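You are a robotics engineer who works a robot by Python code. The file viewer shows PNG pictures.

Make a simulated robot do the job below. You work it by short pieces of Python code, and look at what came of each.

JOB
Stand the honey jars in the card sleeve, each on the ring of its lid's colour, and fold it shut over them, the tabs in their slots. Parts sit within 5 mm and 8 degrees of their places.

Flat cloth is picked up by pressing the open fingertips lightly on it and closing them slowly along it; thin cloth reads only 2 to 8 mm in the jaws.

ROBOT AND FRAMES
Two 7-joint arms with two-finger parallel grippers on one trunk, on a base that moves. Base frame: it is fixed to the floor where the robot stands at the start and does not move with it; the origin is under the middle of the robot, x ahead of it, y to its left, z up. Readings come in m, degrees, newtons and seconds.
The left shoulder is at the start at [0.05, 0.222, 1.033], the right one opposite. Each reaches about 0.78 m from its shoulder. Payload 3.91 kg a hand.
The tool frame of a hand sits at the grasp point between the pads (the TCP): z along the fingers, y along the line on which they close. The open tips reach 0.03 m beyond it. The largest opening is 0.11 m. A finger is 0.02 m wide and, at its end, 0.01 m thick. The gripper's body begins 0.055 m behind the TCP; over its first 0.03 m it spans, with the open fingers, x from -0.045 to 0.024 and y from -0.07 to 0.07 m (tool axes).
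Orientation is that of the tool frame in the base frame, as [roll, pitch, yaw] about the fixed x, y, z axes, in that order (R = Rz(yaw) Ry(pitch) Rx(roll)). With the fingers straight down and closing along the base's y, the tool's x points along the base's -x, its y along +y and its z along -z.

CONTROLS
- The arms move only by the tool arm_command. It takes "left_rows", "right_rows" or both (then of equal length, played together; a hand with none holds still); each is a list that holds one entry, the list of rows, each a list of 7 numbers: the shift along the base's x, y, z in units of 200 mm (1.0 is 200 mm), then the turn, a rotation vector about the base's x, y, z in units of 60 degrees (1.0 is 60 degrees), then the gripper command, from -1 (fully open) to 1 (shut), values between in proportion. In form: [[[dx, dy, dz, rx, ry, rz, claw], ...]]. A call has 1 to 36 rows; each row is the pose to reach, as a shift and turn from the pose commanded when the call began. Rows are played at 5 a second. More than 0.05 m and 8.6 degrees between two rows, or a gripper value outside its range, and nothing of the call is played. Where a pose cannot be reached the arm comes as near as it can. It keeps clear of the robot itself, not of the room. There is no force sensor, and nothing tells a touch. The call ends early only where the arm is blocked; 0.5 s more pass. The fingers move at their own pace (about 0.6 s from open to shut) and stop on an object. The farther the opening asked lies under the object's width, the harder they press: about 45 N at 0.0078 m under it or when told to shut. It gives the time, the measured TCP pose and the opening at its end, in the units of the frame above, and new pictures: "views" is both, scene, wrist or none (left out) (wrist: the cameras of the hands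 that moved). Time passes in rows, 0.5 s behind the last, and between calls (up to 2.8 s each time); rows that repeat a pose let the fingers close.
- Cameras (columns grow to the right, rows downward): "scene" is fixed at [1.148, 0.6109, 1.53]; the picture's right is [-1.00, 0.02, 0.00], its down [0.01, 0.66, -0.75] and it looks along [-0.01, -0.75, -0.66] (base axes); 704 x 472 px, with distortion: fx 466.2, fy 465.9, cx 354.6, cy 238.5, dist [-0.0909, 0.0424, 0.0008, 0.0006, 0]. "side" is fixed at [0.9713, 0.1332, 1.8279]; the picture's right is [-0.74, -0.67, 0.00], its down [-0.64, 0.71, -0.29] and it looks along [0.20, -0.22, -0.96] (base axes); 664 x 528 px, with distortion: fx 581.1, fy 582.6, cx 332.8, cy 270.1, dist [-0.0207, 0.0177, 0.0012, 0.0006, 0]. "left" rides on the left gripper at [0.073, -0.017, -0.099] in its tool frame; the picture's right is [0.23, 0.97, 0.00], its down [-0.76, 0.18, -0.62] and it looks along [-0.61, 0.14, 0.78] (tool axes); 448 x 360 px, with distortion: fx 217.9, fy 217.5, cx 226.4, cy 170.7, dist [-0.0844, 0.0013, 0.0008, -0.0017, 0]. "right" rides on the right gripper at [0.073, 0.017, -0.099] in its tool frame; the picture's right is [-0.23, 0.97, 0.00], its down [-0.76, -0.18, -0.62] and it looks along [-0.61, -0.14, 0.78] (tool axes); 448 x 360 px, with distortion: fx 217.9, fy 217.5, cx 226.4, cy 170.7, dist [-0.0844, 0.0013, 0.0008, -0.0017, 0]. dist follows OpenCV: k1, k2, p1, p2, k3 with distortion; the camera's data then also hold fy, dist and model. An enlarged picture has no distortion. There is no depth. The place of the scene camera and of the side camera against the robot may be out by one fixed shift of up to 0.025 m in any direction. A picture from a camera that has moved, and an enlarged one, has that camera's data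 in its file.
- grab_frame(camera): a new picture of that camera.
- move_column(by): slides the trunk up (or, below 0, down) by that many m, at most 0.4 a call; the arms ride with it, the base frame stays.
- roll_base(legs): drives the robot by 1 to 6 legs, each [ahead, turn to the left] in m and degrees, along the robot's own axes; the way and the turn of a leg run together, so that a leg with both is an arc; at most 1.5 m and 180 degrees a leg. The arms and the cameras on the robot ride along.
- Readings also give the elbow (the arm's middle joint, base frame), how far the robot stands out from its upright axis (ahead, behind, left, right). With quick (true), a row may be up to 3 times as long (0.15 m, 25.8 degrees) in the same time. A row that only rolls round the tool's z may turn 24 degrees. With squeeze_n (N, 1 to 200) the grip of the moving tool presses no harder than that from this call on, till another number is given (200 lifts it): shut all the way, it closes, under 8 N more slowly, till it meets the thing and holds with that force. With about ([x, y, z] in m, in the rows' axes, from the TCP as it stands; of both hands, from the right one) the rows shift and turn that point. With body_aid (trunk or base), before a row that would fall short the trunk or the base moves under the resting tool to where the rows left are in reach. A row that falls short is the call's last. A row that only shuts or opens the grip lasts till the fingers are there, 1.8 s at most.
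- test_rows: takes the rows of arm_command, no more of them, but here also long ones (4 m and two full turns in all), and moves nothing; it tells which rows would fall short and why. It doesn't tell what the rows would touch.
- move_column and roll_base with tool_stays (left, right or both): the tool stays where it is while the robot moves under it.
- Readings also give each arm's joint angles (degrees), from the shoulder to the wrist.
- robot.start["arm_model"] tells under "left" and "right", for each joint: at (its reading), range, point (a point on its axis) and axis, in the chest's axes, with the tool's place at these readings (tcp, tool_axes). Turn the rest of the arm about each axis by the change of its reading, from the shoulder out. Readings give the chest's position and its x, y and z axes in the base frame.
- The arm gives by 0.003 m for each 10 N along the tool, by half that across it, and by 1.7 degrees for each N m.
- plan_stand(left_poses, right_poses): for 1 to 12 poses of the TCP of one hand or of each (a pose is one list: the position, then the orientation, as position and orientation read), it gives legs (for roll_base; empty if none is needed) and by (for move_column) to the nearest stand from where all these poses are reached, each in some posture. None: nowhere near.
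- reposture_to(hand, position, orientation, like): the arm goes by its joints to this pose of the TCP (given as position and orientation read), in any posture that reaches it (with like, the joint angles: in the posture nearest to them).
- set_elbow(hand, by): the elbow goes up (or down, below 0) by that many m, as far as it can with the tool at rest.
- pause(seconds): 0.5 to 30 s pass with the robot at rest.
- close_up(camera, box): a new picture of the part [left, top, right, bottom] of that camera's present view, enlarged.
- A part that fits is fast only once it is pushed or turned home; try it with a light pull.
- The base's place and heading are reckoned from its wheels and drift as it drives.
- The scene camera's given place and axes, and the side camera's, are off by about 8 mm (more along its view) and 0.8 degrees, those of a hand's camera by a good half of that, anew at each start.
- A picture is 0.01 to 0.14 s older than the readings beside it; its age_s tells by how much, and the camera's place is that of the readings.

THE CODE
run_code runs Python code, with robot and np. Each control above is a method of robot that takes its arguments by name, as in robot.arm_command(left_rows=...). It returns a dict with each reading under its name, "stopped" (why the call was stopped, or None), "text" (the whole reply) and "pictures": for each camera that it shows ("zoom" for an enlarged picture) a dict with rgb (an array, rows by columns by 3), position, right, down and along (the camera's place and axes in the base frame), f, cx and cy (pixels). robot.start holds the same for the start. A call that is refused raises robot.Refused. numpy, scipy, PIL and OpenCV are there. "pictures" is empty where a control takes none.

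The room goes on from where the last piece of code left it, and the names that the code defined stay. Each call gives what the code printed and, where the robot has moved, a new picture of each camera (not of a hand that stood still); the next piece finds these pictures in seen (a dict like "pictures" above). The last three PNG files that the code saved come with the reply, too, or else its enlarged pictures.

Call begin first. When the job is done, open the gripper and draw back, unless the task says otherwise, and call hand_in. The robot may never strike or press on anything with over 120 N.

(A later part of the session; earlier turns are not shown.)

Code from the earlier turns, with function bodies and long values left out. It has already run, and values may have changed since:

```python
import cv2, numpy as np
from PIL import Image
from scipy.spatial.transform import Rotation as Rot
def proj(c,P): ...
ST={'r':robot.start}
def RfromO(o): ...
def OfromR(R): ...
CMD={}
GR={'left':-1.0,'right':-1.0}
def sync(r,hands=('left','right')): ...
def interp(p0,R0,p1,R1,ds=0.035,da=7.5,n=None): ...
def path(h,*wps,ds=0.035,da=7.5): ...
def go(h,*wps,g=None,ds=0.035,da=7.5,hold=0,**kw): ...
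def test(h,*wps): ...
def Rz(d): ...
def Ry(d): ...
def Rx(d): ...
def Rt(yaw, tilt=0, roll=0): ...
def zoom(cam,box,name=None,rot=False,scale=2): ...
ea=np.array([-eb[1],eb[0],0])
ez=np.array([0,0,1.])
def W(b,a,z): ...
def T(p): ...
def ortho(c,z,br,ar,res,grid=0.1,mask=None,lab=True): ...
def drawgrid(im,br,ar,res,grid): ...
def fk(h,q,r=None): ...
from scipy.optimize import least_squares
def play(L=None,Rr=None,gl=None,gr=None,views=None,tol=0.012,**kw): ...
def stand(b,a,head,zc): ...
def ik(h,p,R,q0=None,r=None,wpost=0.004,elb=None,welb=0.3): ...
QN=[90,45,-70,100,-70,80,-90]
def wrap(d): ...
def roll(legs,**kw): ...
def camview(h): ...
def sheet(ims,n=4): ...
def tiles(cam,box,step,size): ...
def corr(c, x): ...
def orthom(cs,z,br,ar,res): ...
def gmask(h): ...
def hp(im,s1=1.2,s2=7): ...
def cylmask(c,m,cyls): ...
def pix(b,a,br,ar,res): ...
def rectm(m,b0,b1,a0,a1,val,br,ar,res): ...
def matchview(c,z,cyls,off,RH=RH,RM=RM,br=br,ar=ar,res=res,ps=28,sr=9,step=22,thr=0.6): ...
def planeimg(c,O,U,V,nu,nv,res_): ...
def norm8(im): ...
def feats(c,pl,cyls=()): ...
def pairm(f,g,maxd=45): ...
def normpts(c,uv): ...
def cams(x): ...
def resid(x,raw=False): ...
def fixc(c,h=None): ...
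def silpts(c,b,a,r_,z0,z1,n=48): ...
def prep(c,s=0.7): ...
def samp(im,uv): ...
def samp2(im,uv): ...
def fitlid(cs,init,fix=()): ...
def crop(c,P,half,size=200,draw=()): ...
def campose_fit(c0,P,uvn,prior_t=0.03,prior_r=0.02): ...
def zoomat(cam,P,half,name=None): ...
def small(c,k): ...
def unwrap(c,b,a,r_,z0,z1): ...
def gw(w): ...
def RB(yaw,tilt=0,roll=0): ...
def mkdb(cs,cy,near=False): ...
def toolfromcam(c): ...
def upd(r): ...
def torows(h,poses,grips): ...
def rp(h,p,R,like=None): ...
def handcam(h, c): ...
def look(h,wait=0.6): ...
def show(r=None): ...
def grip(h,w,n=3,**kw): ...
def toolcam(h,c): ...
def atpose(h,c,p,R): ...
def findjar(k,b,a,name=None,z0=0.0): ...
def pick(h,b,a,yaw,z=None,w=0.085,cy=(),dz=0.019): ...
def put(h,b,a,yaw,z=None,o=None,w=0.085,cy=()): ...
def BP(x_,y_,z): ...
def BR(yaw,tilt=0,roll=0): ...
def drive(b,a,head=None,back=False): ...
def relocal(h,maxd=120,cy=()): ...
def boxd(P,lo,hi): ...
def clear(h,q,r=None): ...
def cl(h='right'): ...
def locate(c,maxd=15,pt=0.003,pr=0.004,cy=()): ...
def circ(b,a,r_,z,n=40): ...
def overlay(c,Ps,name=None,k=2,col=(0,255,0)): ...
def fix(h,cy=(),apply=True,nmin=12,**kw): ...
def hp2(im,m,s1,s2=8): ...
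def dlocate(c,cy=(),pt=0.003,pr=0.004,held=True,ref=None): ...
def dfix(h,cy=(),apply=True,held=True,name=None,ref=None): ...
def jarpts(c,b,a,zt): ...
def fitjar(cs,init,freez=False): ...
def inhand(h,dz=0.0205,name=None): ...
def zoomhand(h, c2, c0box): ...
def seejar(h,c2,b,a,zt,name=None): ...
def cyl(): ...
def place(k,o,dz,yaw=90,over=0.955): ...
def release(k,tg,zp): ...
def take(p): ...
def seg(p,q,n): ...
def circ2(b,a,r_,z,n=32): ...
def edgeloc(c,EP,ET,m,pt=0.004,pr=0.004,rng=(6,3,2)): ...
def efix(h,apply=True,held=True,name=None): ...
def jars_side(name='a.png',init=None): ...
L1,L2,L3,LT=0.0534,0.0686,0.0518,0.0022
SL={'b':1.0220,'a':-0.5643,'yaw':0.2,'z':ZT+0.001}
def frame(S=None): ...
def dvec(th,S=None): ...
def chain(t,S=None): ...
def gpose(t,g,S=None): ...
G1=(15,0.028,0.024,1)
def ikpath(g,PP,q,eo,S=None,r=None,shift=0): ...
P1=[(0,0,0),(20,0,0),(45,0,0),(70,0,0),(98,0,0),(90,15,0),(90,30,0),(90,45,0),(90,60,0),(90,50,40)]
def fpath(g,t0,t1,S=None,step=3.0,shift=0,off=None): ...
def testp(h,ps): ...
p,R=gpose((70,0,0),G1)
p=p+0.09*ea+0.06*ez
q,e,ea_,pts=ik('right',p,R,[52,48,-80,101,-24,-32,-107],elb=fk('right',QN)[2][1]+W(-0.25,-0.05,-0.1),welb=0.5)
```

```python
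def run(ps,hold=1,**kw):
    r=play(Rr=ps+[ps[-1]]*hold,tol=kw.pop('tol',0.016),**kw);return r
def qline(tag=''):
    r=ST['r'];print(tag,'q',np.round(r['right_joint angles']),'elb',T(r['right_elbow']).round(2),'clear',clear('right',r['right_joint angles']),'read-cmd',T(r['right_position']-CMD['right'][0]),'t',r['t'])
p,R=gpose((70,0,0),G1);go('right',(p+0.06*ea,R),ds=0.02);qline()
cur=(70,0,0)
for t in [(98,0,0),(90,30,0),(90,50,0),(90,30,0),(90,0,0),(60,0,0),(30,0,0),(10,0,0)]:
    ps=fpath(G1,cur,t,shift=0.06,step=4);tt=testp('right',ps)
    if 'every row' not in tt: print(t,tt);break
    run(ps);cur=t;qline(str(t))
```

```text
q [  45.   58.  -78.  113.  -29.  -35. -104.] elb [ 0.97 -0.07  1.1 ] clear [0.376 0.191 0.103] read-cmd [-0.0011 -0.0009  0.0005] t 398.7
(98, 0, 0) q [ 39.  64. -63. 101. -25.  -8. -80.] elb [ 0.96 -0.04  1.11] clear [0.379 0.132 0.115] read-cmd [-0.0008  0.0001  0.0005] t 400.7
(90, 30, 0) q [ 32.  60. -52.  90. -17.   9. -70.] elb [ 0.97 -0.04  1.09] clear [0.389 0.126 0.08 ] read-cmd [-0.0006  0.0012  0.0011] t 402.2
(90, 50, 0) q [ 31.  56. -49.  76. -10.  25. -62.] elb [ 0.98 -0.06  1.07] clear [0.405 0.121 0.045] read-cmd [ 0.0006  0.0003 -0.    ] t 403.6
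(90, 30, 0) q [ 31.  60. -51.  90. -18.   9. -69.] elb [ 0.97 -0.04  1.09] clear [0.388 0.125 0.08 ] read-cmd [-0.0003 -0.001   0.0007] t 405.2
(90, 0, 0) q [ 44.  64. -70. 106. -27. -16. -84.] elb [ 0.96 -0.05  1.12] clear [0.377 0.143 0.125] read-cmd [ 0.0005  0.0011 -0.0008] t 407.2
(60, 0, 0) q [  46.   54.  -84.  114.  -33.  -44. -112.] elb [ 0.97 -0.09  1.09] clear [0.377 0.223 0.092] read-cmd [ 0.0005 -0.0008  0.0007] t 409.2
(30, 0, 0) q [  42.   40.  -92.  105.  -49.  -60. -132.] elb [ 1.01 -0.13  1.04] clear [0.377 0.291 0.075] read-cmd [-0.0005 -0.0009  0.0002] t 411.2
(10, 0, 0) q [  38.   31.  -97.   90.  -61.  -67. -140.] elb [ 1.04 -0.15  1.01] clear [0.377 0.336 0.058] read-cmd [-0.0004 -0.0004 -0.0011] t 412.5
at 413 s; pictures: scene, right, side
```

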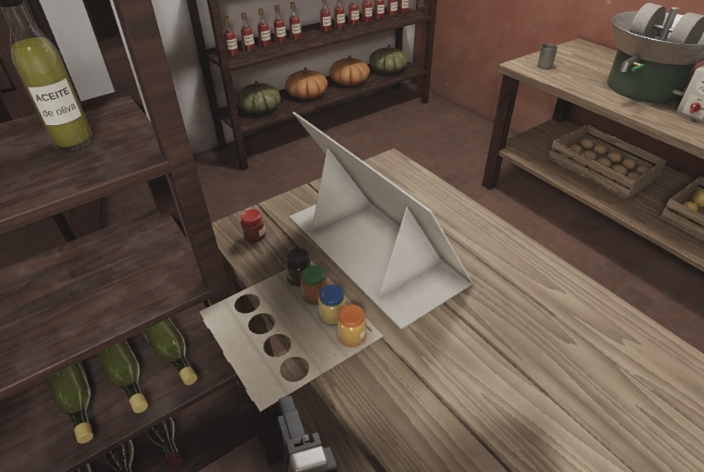

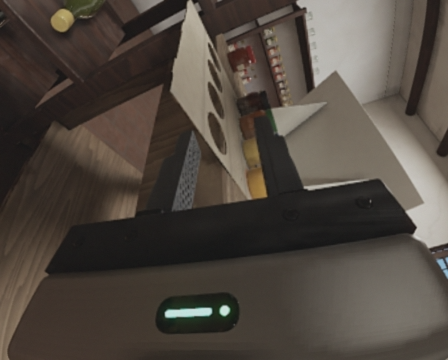

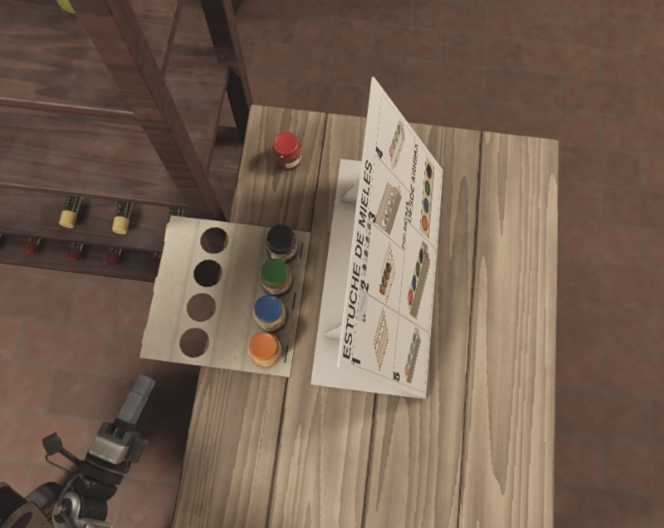

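```python
def cardedges(t,S=None,parts=('base','back','top','front','holes','slots'),face=0.0,n=1):
    O,B,A=frame(S);c=np.cumsum(t);_,H2,H3,d3=chain(t,S);Ln=0.2570;E=[]
    nrm=lambda th:dvec(th+90,S)*face
    def panel(P0,P1,th):
        for k in(0,Ln): E.append(seg(P0-k*A+nrm(th),P1-k*A+nrm(th),10*n))
    if 'base' in parts: panel(O-0.0796*B,O,0);E.append(seg(O-0.0796*B+nrm(0),O-0.0796*B-Ln*A+nrm(0),30*n))
    if 'back' in parts: panel(O,H2,c[0])
    if 'top' in parts: panel(H2,H3,c[1])
    if 'front' in parts:
        panel(H3,H3+L3*d3,c[2]);e=H3+L3*d3+nrm(c[2])
        for a0,a1 in((0,0.022),(0.052,0.113),(0.144,0.205),(0.235,Ln)): E.append(seg(e-a0*A,e-a1*A,int((a1-a0)/0.006)*n+1))
        for a0 in(0.037,0.1285,0.22): E.append(seg(e+LT*d3-(a0-0.012)*A,e+LT*d3-(a0+0.012)*A,5*n))
    if 'creases' in parts:
        for H in(H2,H3): E.append(seg(H,H-Ln*A,30*n))
    if 'holes' in parts:
        d2=dvec(c[1],S);u=np.linspace(0,2*np.pi,24*n,endpoint=False)[:,None]
        for i in range(4):
            C=H2+0.0344*d2-(0.037+0.061*i)*A+nrm(c[1]);E.append((C+0.0252*(np.cos(u)*d2+np.sin(u)*A),-np.sin(u)*d2+np.cos(u)*A))
    if 'slots' in parts:
        for a0 in(0.037,0.1285,0.22):
            for db in(0.0665,0.0703): E.append(seg(O-db*B-(a0-0.0145)*A+ez*0.0008,O-db*B-(a0+0.0145)*A+ez*0.0008,5*n))
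    return np.vstack([e[0] for e in E]),np.vstack([e[1] for e in E])
def fingermask(h,w,m=None):
    m=np.full((360,448),255,'u1') if m is None else m;c=toolcam(h,dict(seen[h]))
    for sgn in(1,-1):
        P=np.array([[x_,sgn*(w/2+y_),z_] for x_ in(-0.012,0.012) for y_,z_ in((-0.001,0.031),(0.011,0.031),(0.016,0),(0.02,-0.055),(-0.001,-0.055))])
        cv2.fillConvexPoly(m,cv2.convexHull(proj(c,P).astype('i4')),0)
    cv2.fillPoly(m,[np.array([(0,235),(60,215),(385,175),(448,185),(448,360),(0,360)] if h=='right' else [(0,200),(60,180),(390,222),(448,235),(448,360),(0,360)])],0)
    m[:3]=0;m[:,:3]=0;m[:,-3:]=0;return m
def efix2(t,h='right',S=None,apply=True,name='a.png',rng=(8,4,2),parts=('base','back','top','front','holes'),face=0.0008,jars=True):
    c=look(h);c=atpose(h,c,*CMD[h]);m=fingermask(h,ST['r'][h+'_gripper_width'])
    EP,ET=cardedges(t,S,parts,face,2);c2,n,e=edgeloc(c,EP,ET,m,rng=rng);p,R=toolfromcam(c2)
    print('efix',n,round(e,2),'true-cmd',T(p-CMD[h][0]),'rot',T(np.degrees(Rot.from_matrix(R@CMD[h][1].T).as_rotvec())).round(2),'true-read',T(p-ST['r'][h+'_position']))
    if apply: CMD[h]=(p,R)
    if name: overlay(c2,[cardedges(t,S,parts,face)[0]],name)
    return c2
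def fingerpts(p,R,w):
    out=[]
    for sgn in(1,-1):
        for x_ in(-0.01,0.01): out+=[p+R@np.array([x_,sgn*w/2,z_]) for z_ in np.linspace(-0.03,0.027,12)]
        out+=[p+R@np.array([x_,sgn*w/2,0.027]) for x_ in np.linspace(-0.01,0.01,5)]
    return np.array(out)
c2=efix2((0,0,0),apply=False)
p,R=toolfromcam(c2)
ims=[overlay(zoomat(cam,p,0.07),[fingerpts(p,R,0.04),cardedges((0,0,0))[0]],k=1)[:470] for cam in('side','scene')]
Image.fromarray(np.hstack(ims)).save('b.png')
```

```text
efix 368 0.26 true-cmd [-0.0033 -0.004   0.0037] rot [-0.03 -0.14 -0.01] true-read [-0.0028 -0.004   0.0048]
at 413 s; pictures: scene, side, a.png, b.png
```

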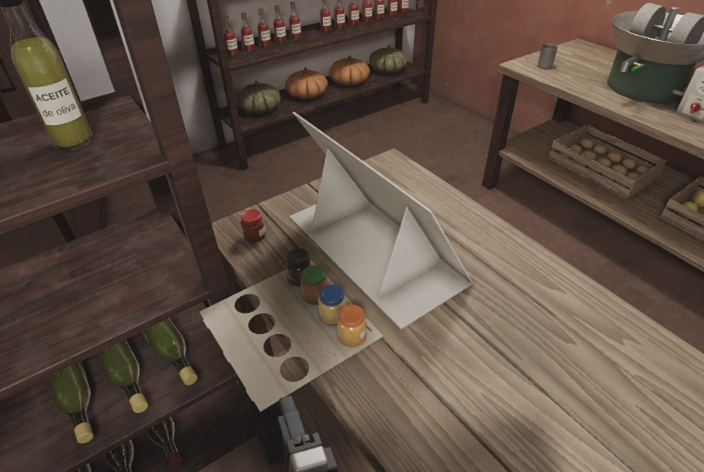

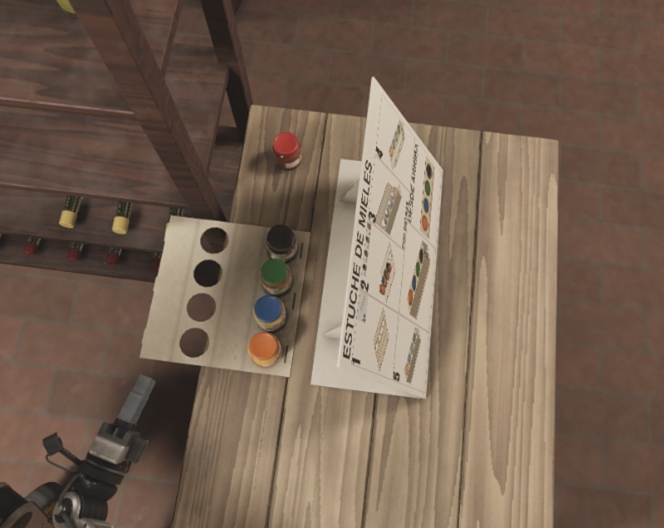

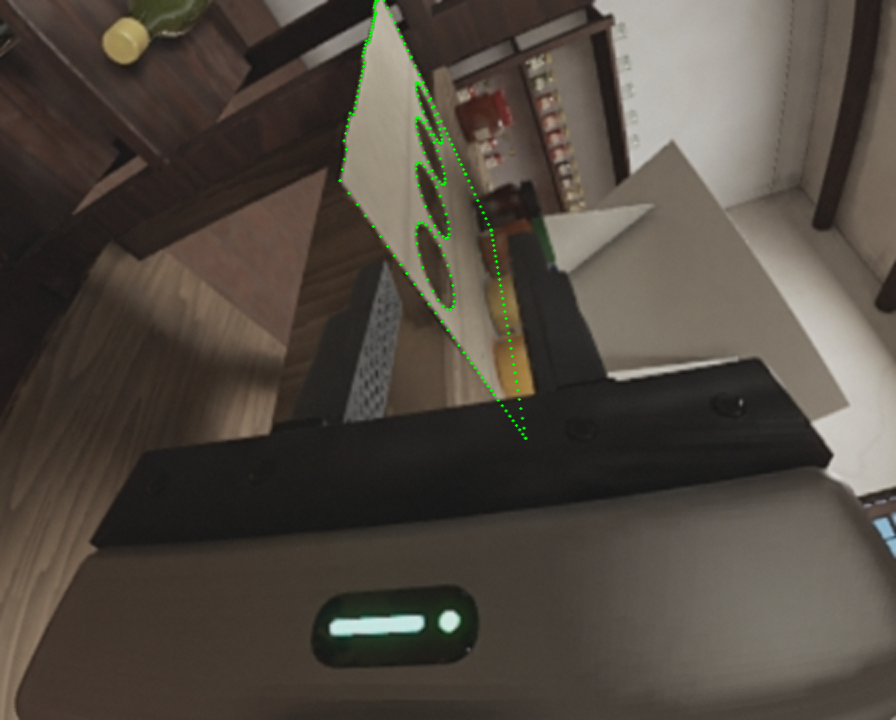

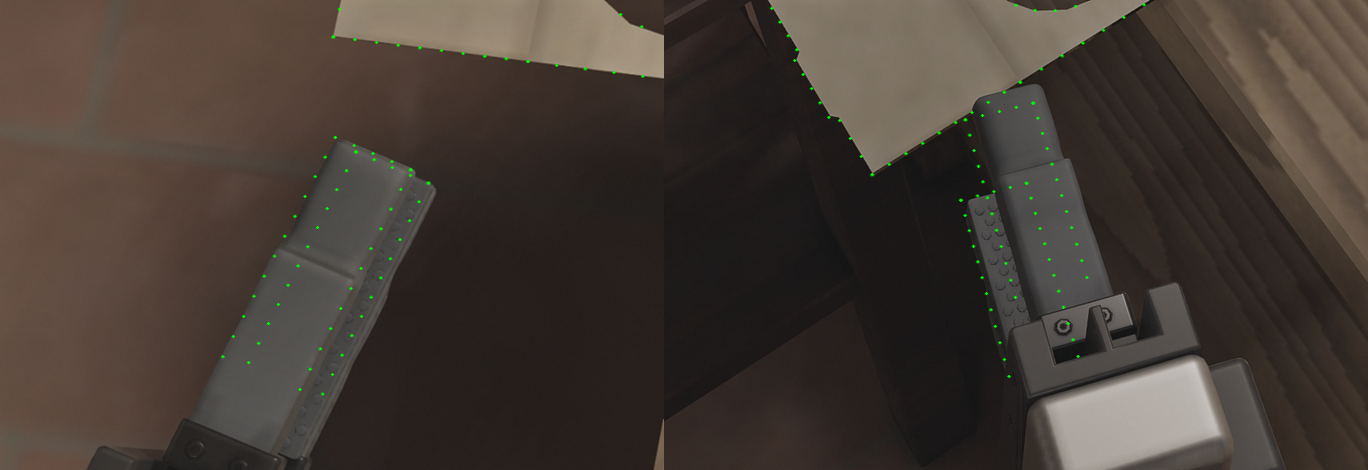

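```python
CMD['right']=toolfromcam(c2)
run(fpath(G1,(10,0,0),(0,0,0),shift=0.06));qline()
p,R=gpose((0,0,0),G1)
go('right',(p+0.035*ea,R),ds=0.008,hold=2,g=gw(0.02),tol=0.016);c2=efix2((0,0,0),rng=(4,2),apply=False);qline()
zoom('right',[170,70,280,190],'b.png',scale=1.5)
```

```text
dev right 0.0068 0.3
 q [  36.   27. -100.   81.  -66.  -69. -143.] elb [ 1.06 -0.16  1.  ] clear [0.381 0.345 0.045] read-cmd [ 0.004   0.0035 -0.0043] t 414.3
  dev right 0.0063 0.3
efix 244 0.25 true-cmd [-0.0018 -0.0031  0.0003] rot [-0.02  0.36 -0.07] true-read [-0.0058 -0.0069  0.0038]
 q [  38.   24.  -99.   76.  -65.  -67. -142.] elb [ 1.07 -0.17  1.  ] clear [0.355 0.328 0.048] read-cmd [ 0.004   0.0038 -0.0035] t 416.2
at 416 s; pictures: scene, right, side, a.png, b.png
```

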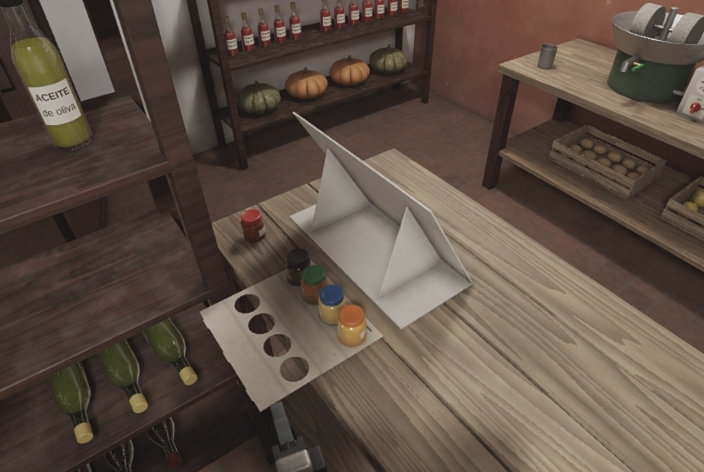

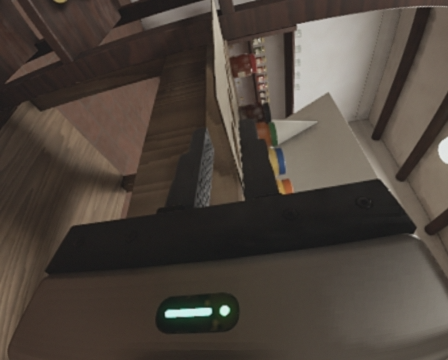

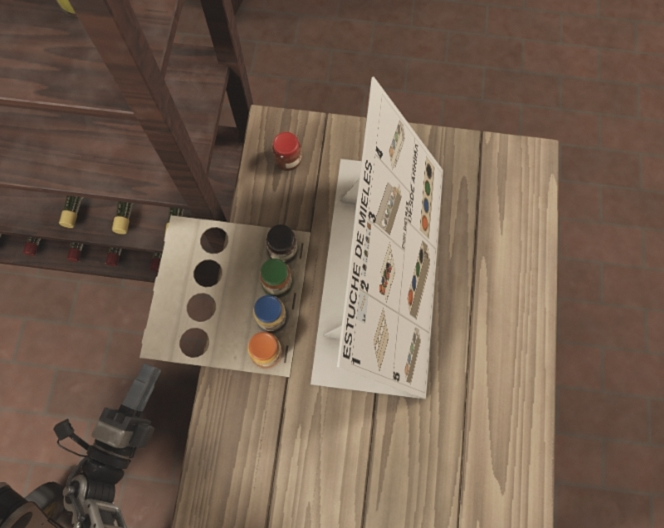

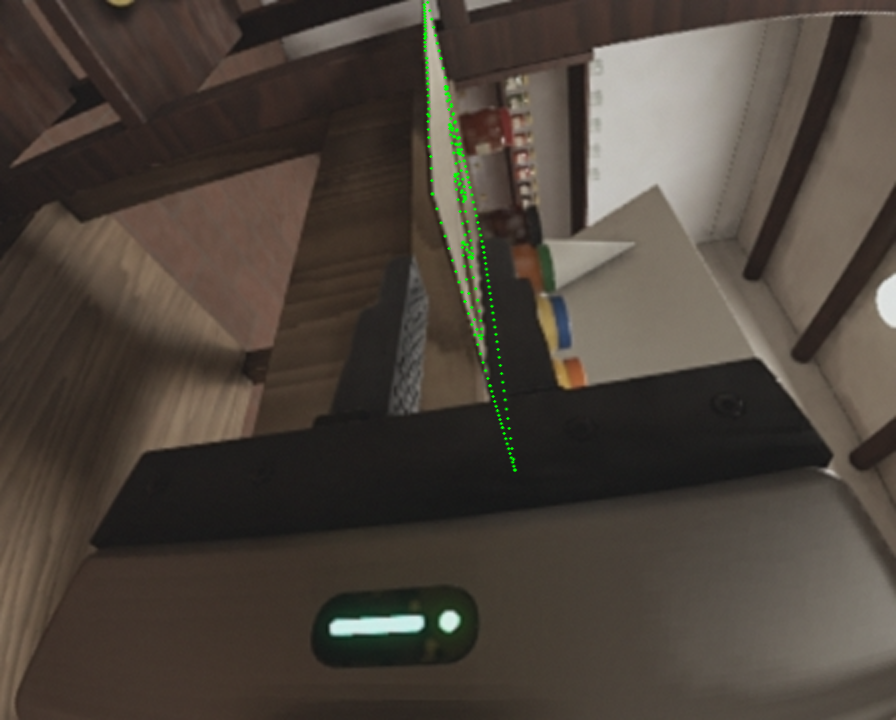

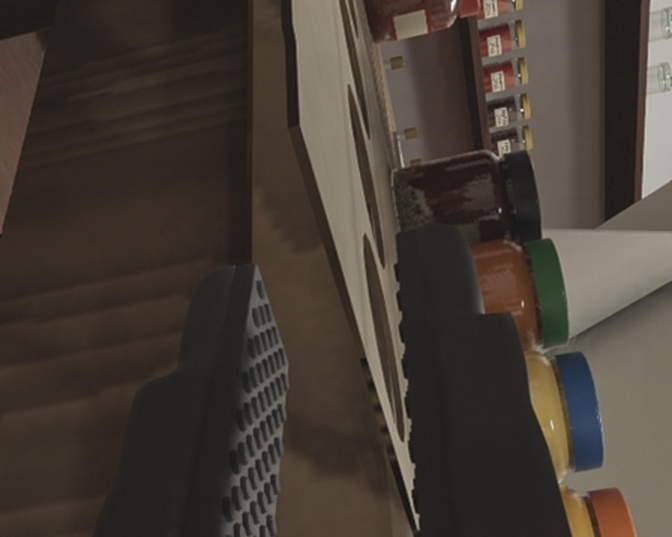

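```python
CMD['right']=(CMD['right'][0]+W(-0.0018,-0.002,0.0003),CMD['right'][1])
go('right',(p,R),ds=0.006,hold=2,tol=0.016)
grip('right',0.008,n=2,tol=0.016)
r=grip('right',0,n=5,tol=0.016);qline()
def fingerpts(p,R,w):
    out=[]
    for sgn in(1,-1):
        for x_ in(-0.0115,0.0085): out+=[p+R@np.array([x_,sgn*w/2,z_]) for z_ in np.linspace(-0.03,0.0265,12)]
        out+=[p+R@np.array([x_,sgn*w/2,0.0265]) for x_ in np.linspace(-0.0115,0.0085,5)]
    return np.array(out)
def fixedviews(t,P,half,name='b.png',S=None,fing=True,parts=('base','back','top','front','holes','slots'),cams=('side','scene')):
    cs=[zoomat(cam,P,half) for cam in cams]
    ims=[overlay(c,([fingerpts(*CMD['right'],ST['r']['right_gripper_width'])] if fing else [])+[cardedges(t,S,parts)[0]],k=1)[:470] for c in cs]
    Image.fromarray(np.hstack(ims)).save(name);return cs
cs=fixedviews((0,0,0),p,0.06)
```

```text
dev right 0.0081 0.3
  dev right 0.008 0.3
width 0.009
  dev right 0.0081 0.3
width 0.0007
 q [  39.   19.  -98.   69.  -64.  -63. -140.] elb [ 1.09 -0.19  1.  ] clear [0.322 0.312 0.053] read-cmd [ 0.0046  0.0055 -0.0037] t 420.1
at 420 s; pictures: scene, right, side, b.png
```

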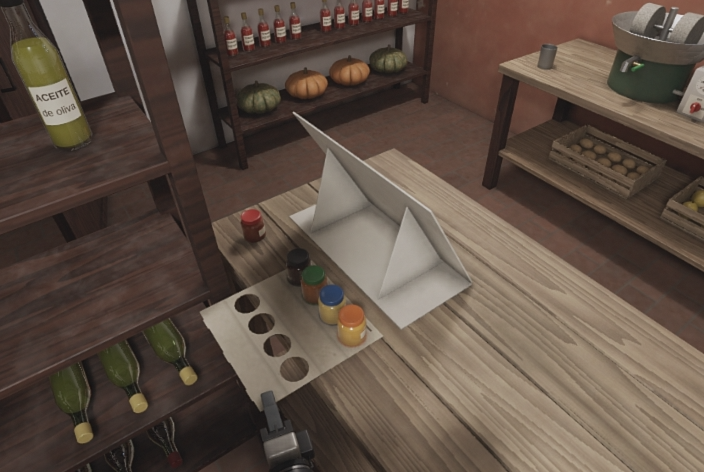

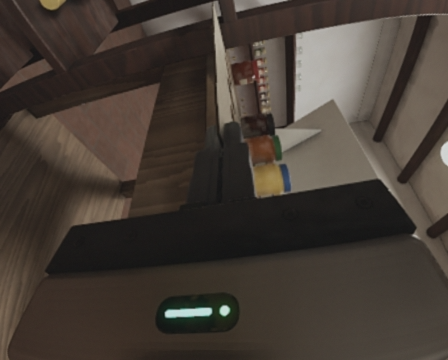

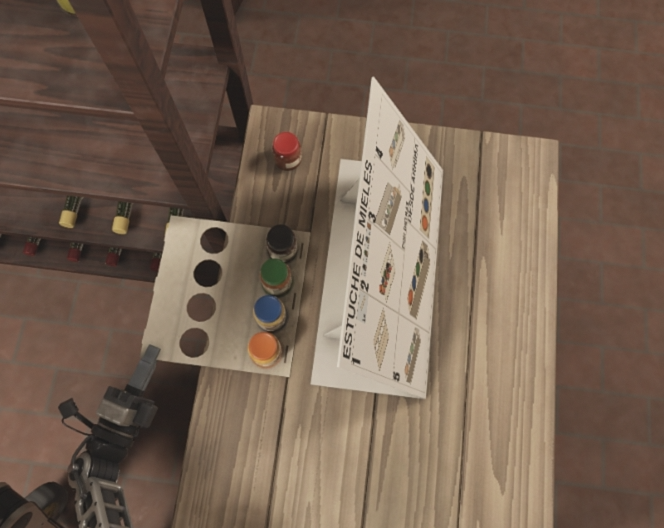

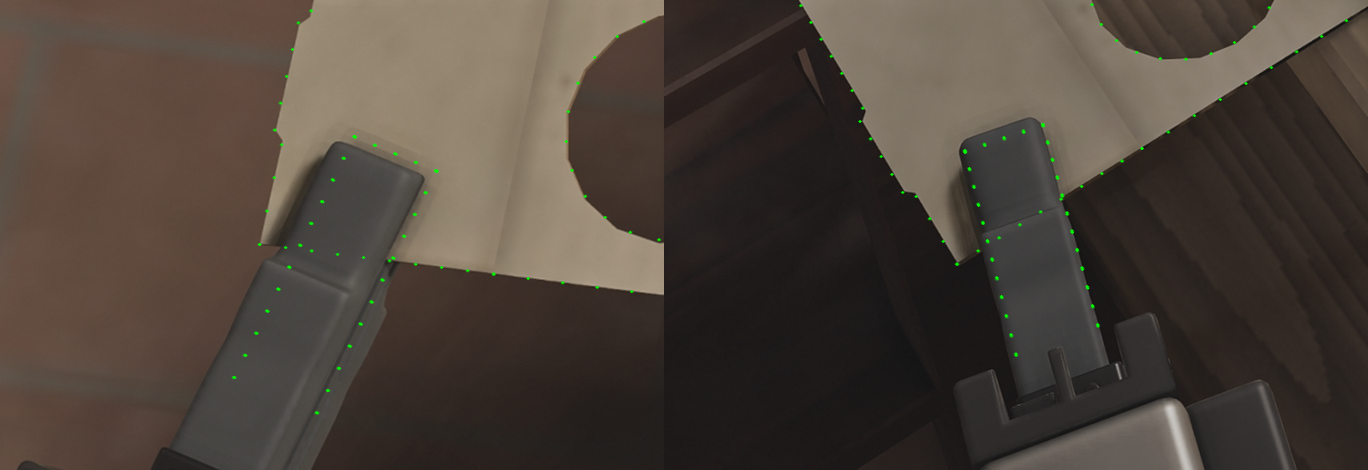

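```python
def fitcard(cs,t,S,rng=(10,5,3,2),masks=None,parts=('base','back','top','front','holes','slots'),fixS=False,sig_t=8.0):
    x_=np.zeros(6)
    def un(x_): return np.array(t,float)+x_[:3],dict(S,b=S['b']+x_[3]*0.001,a=S['a']+x_[4]*0.001,yaw=S['yaw']+x_[5]*0.2)
    for sr in rng:
        EP,ET=cardedges(*un(x_),parts,0,2);obs=[]
        for ci,c in enumerate(cs):
            im=prep(c,0.8);uv=proj(c,EP);tg_=proj(c,EP+ET*1e-4)-uv;nr=np.c_[tg_[:,1],-tg_[:,0]];nr/=np.linalg.norm(nr,axis=1)[:,None]+1e-12
            m=c['_m'] if masks is None else masks[ci];ok=(samp(m,uv+nr*sr)>200)&(samp(m,uv-nr*sr)>200)&((EP-c['position'])@c['along']>0.02)
            ds=np.arange(-sr,sr+.01,0.5);G=np.array([np.linalg.norm(samp2(im,uv+nr*(d+0.8))-samp2(im,uv+nr*(d-0.8)),axis=1) for d in ds])
            k=G.argmax(0);good=ok&(G.max(0)>0.5)&(k>0)&(k<len(ds)-1);obs.append((c,np.where(good)[0],(uv+nr*ds[k][:,None])[good],nr[good]))
        def f(y):
            P=cardedges(*un(y),parts,0,2)[0];e=np.concatenate([((proj(c,P[i])-tu)*nr).sum(1) for c,i,tu,nr in obs if len(i)])/1.0
            return np.r_[e/(1+e**2)**0.4,y[:3]/sig_t,y[3:]/(0.01 if fixS else 4)]
        s=least_squares(f,x_,max_nfev=25);x_=s.x
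    t2,S2=un(x_);print('angles',t2.round(1),'sum',round(t2.sum(),1),'base b,a,yaw',round(S2['b'],4),round(S2['a'],4),round(S2['yaw'],2),'n',[len(o[1]) for o in obs],'res',round(np.median(abs(s.fun[:-6])),2))
    return t2,S2
def measure(t,S=None,name='a.png',half=0.17,P=None,cams=('side','scene'),**kw):
    S=S or SL;O,B,A=frame(S);_,H2,H3,d=chain(t,S);P=(O-0.05*B+H2+H3+H3+L3*d)/4-0.128*A if P is None else P
    cs=[zoomat(cam,P,half) for cam in cams];t2,S2=fitcard(cs,t,S,**kw)
    ims=[overlay(c,[cardedges(t2,S2)[0]],k=1.25)[:585] for c in cs]
    if name: Image.fromarray(np.hstack(ims)).save(name)
    return t2,S2
_=measure((0,0,0),name=None)
run(fpath(G1,(0,0,0),(25,0,0),step=1.5),hold=2);qline();print(ST['r']['right_gripper_width'])
t2,S2=measure((25,0,0))
```

```text
angles [ 0.6 -0.8  0.6] sum 0.4 base b,a,yaw 1.0219 -0.5643 0.19 n [537, 476] res 0.02
  dev right 0.008 0.2
 q [  43.   30.  -91.   91.  -50.  -57. -134.] elb [ 1.04 -0.17  1.02] clear [0.322 0.29  0.07 ] read-cmd [ 0.0041  0.0054 -0.0043] t 424.0
0.0007
angles [20.7  7.3 -3.1] sum 24.9 base b,a,yaw 1.0218 -0.564 0.23 n [540, 473] res 0.01
at 424 s; pictures: scene, right, side, a.png
```

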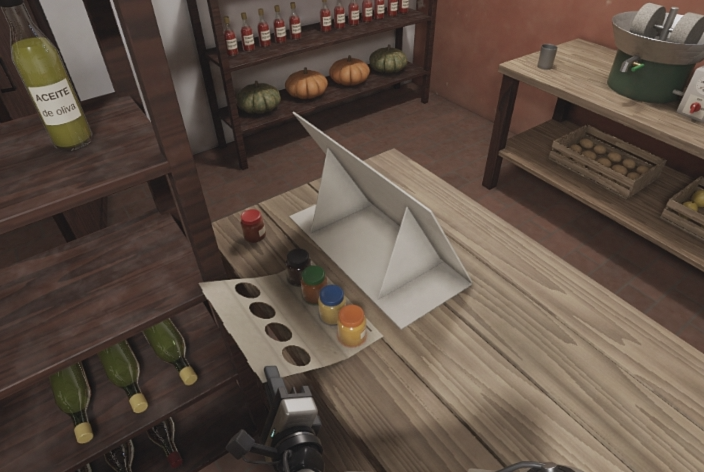

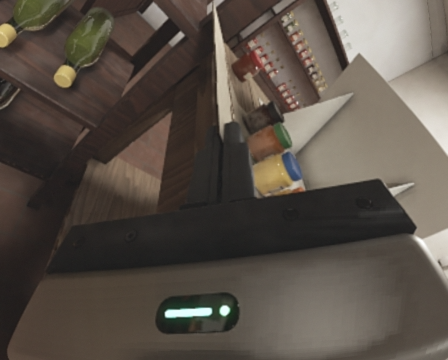

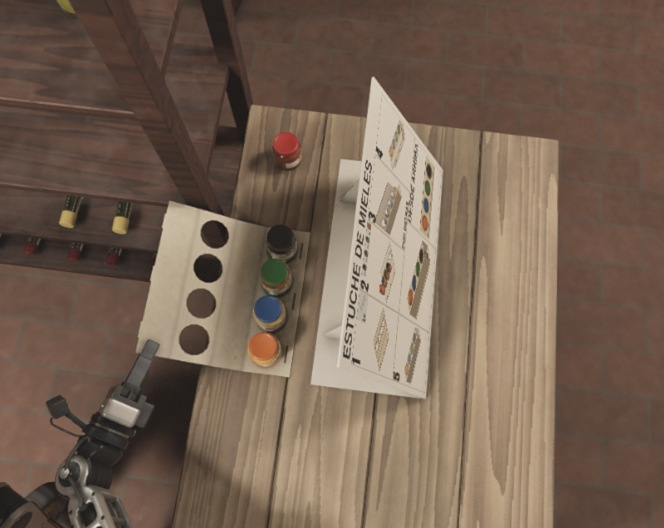

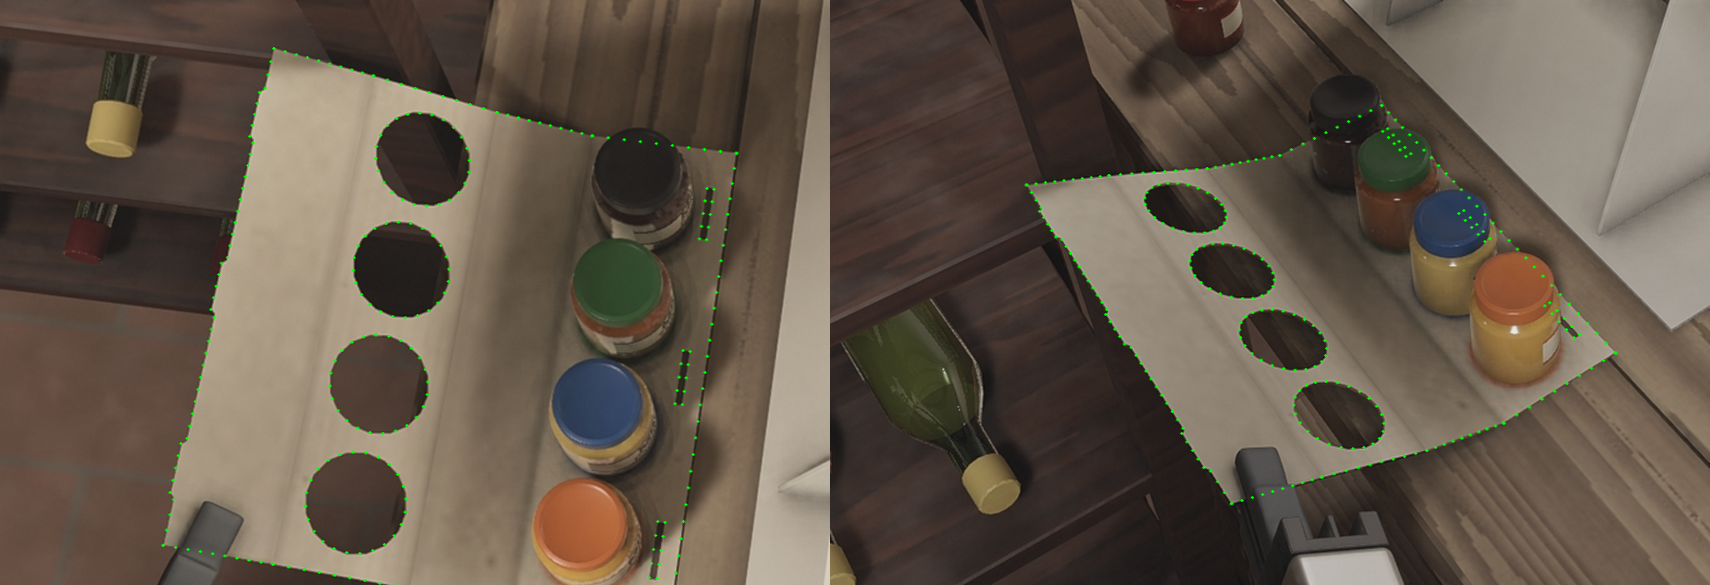

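```python
def step(g,t1,t0,S,stepd=1.5,adopt=True,name='a.png',hold=2,off=None,**kw):
    if adopt:
        p,R=gpose(t0,g,S);print('  model-cmd',T(p-CMD['right'][0]),T(np.degrees(Rot.from_matrix(R@CMD['right'][1].T).as_rotvec())).round(1))
        # keep the commanded orientation and the place along the crease; take b and z from the card
        O,B,A=frame(S);d=p-CMD['right'][0];d-=A*(d@A);CMD['right']=(CMD['right'][0]+d,CMD['right'][1])
    p0,R0=gpose(t0,g,S);dp=CMD['right'][0]-p0;dR=CMD['right'][1]@R0.T;rv=Rot.from_matrix(dR).as_rotvec()
    ps=fpath(g,t0,t1,S,step=stepd);n=len(ps);O,B,A=frame(S);da=A*(dp@A)
    ps=[(p+da+(dp-da)*(1-(i+1)/n)+(0 if off is None else off*(i+1)/n),Rot.from_rotvec(rv*(1-(i+1)/n)).as_matrix()@R) for i,(p,R) in enumerate(ps)]
    run(ps,hold=hold);qline();print('w',ST['r']['right_gripper_width'])
    return measure(t1,S,name=name,**kw)
t2,S2=step(G1,(50,3,0),t2,S2,name='a.png')
t2,S2=step(G1,(72,3,0),t2,S2,name='b.png')
```

```text
model-cmd [-0.0003  0.0004 -0.0004] [-0.   0.1  0. ]
  dev right 0.0089 0.2
 q [  46.   42.  -81.  102.  -33.  -45. -121.] elb [ 1.   -0.14  1.06] clear [0.322 0.227 0.088] read-cmd [ 0.0063  0.0052 -0.0037] t 428.5
w 0.0007
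angles [45.7  9.8 -2.9] sum 52.6 base b,a,yaw 1.0224 -0.5637 0.16 n [533, 426] res 0.44
  model-cmd [ 0.0015  0.0005 -0.0011] [-0.   0.4 -0.1]
  dev right 0.0069 0.1
 q [  48.   50.  -74.  102.  -20.  -29. -108.] elb [ 0.98 -0.11  1.09] clear [0.322 0.16  0.107] read-cmd [ 0.0029  0.0058 -0.0024] t 432.7
w 0.0007
angles [67.8 12.1 -6. ] sum 73.9 base b,a,yaw 1.0229 -0.5639 0.1 n [519, 228] res 0.45
at 433 s; pictures: scene, right, side, a.png, b.png
```

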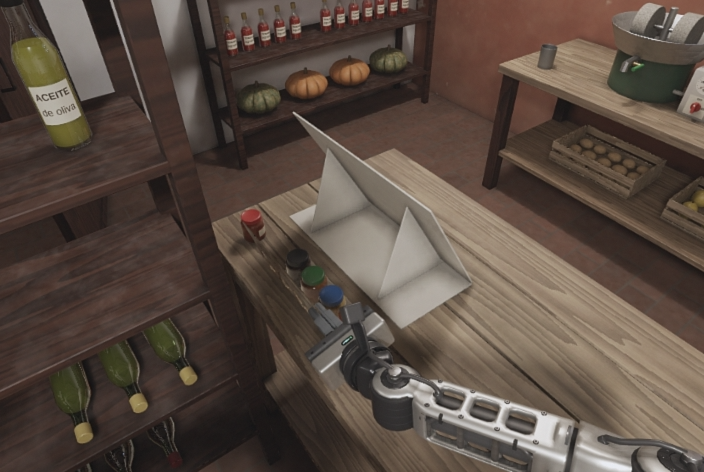

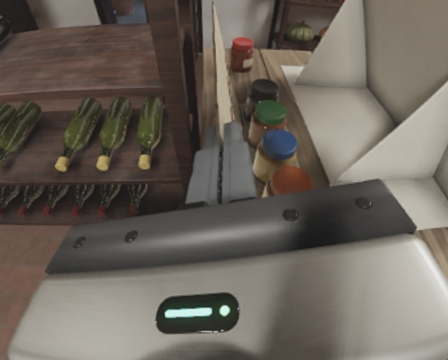

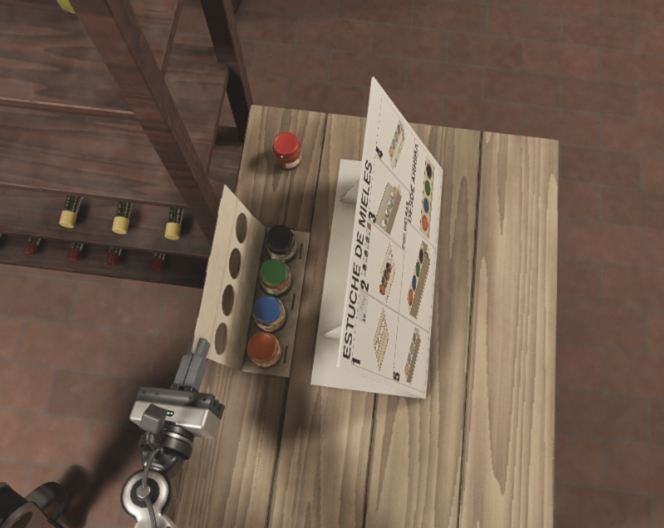

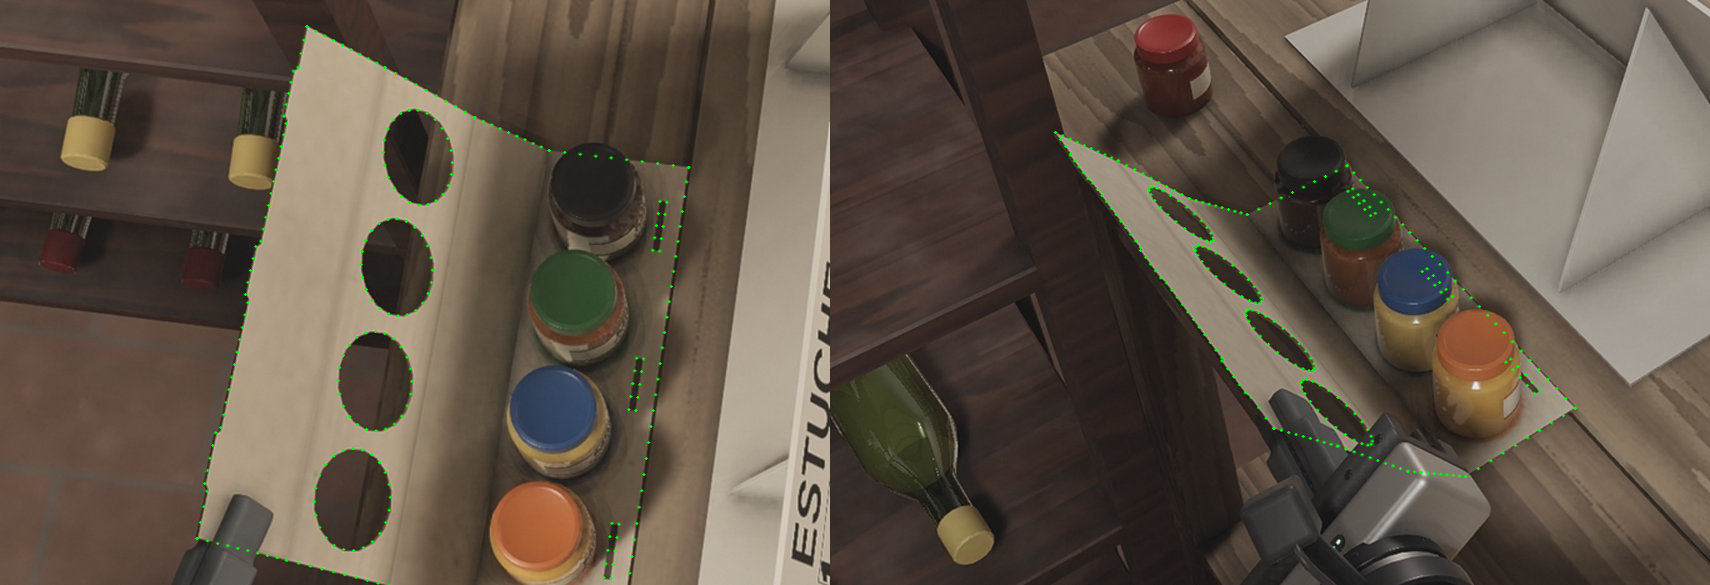

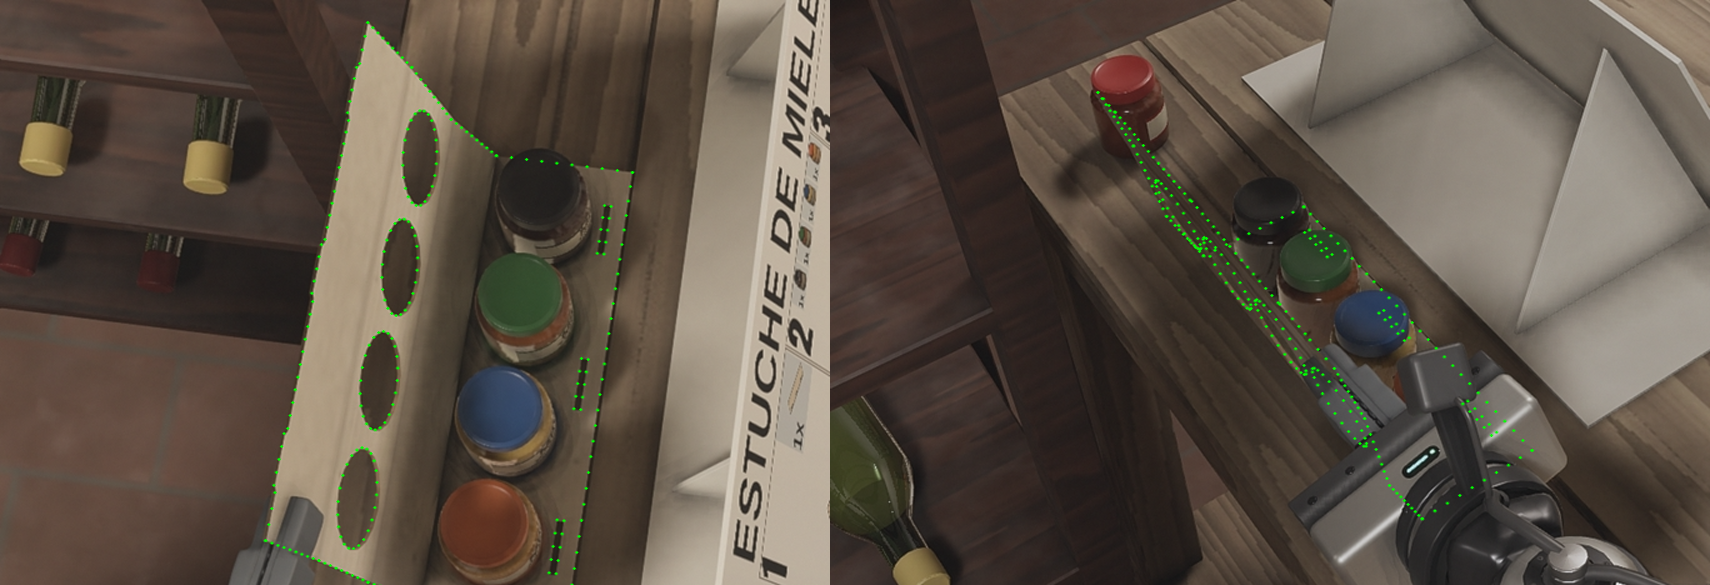

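```python
t2,S2=step(G1,(88,16,0),t2,S2,name='a.png')
t2,S2=step(G1,(95,20,0),t2,S2,name='b.png')
```

```text
model-cmd [-0.0009  0.0003 -0.0003] [-0.   1.1 -0.1]
  dev right 0.0071 0.1
 q [ 47.  54. -68.  90.  -7.  -5. -92.] elb [ 0.97 -0.1   1.1 ] clear [0.326 0.105 0.105] read-cmd [ 0.0036  0.0057 -0.002 ] t 437.4
w 0.0007
angles [88.7 11.2  5.5] sum 105.5 base b,a,yaw 1.0229 -0.5633 0.13 n [476, 345] res 0.44
  model-cmd [0.0032 0.0009 0.0008] [ 0.  -1.5  0. ]
  dev right 0.0058 0.2
 q [ 48.  54. -68.  82.  -2.   6. -86.] elb [ 0.97 -0.1   1.1 ] clear [0.333 0.08  0.088] read-cmd [ 0.001   0.0053 -0.0022] t 440.1
w 0.0007
angles [97.7 14.1  3.2] sum 115.1 base b,a,yaw 1.0231 -0.5636 0.05 n [441, 425] res 0.45
at 440 s; pictures: scene, right, side, a.png, b.png
```

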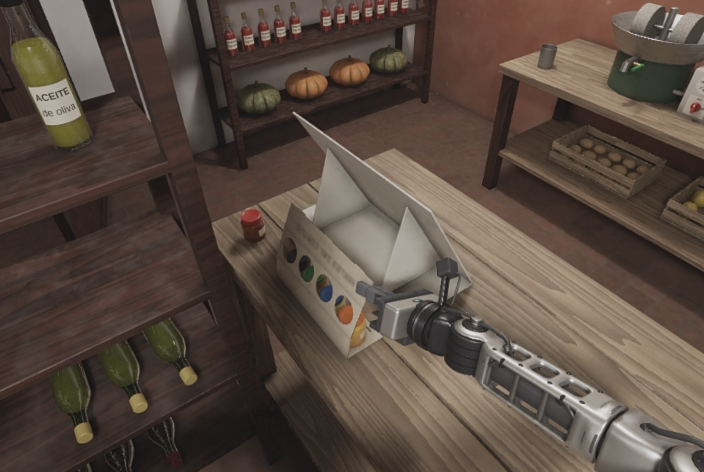

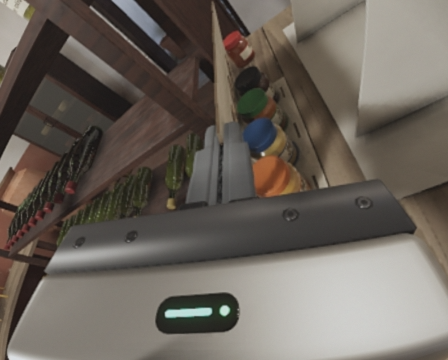

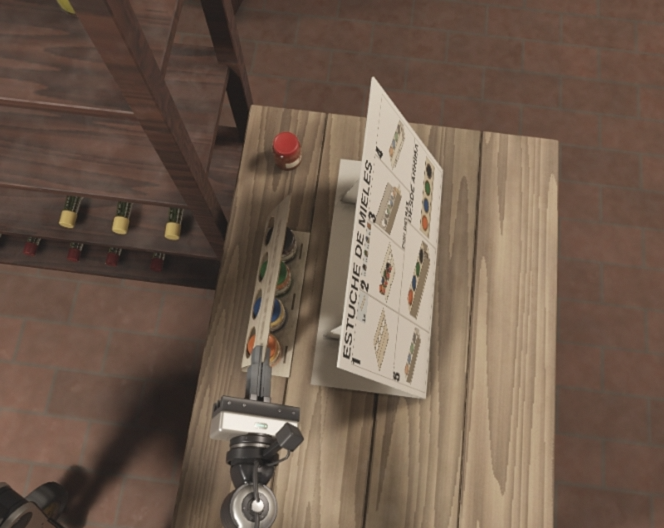

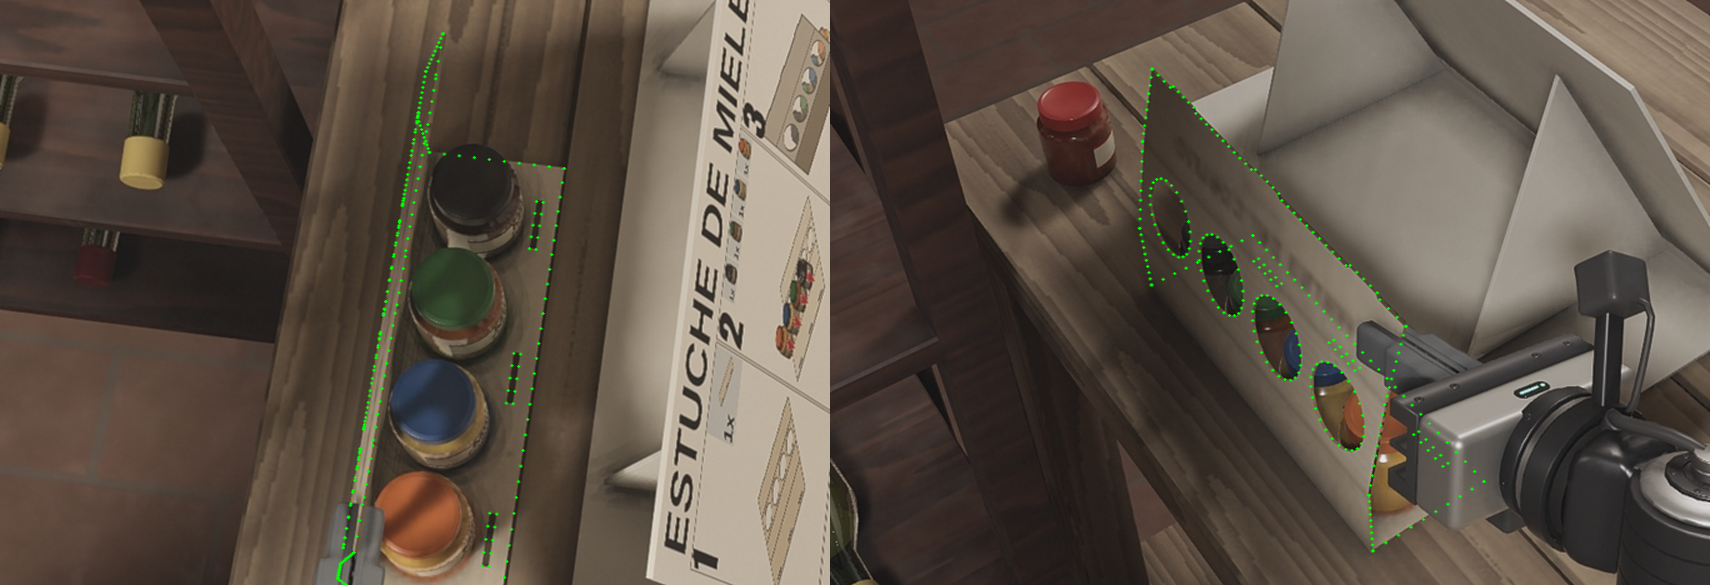

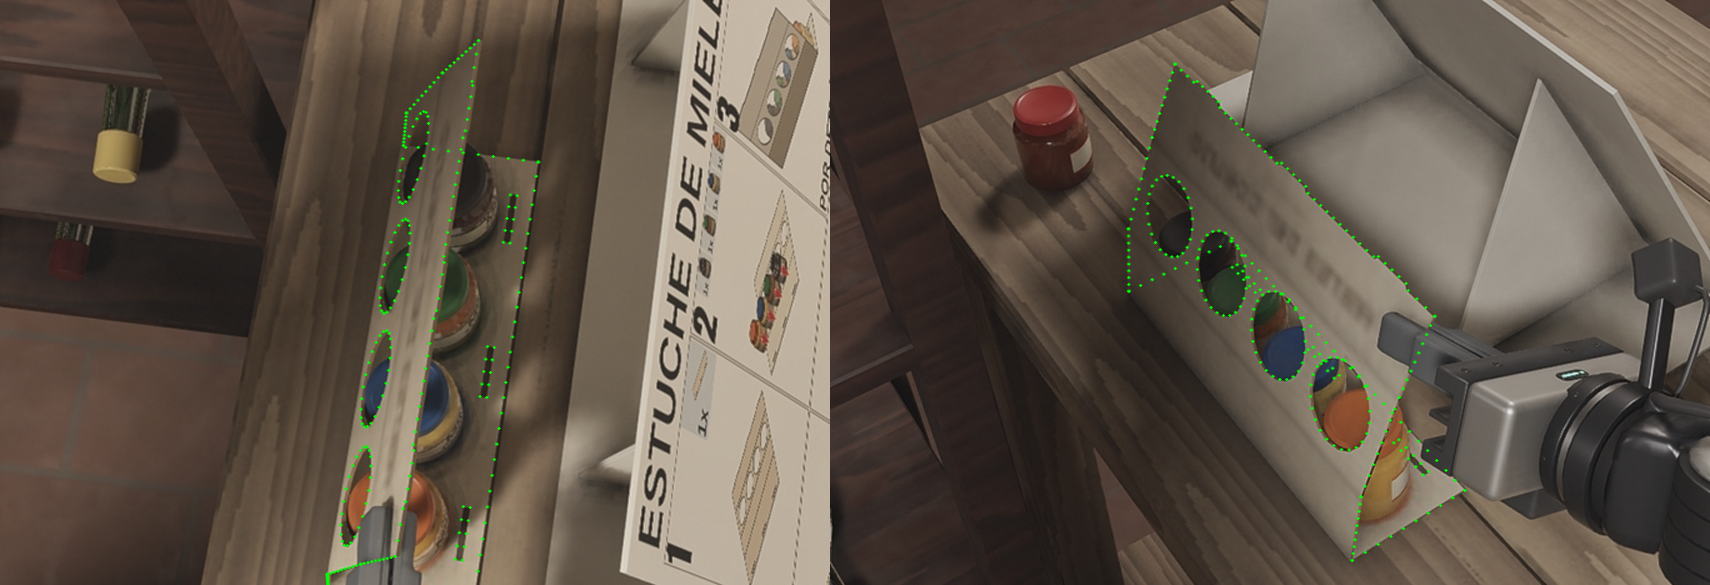

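```python
grip('right',0.02,n=3,tol=0.016);ta,Sa=measure(t2-[3,0,0],S2,name='a.png')
grip('right',0.05,n=3,tol=0.016);tb,Sb=measure(ta-[2,1,0],Sa,name='b.png',rng=(16,10,5,3,2))
```

```text
dev right 0.0066 0.3
width 0.0197
angles [97.6  9.6  2.9] sum 110.2 base b,a,yaw 1.0231 -0.5636 0.04 n [371, 387] res 0.41
  dev right 0.0065 0.3
width 0.0497
angles [93.7  6.9  4.9] sum 105.5 base b,a,yaw 1.023 -0.5632 0.08 n [423, 369] res 0.47
at 442 s; pictures: scene, right, side, a.png, b.png
```

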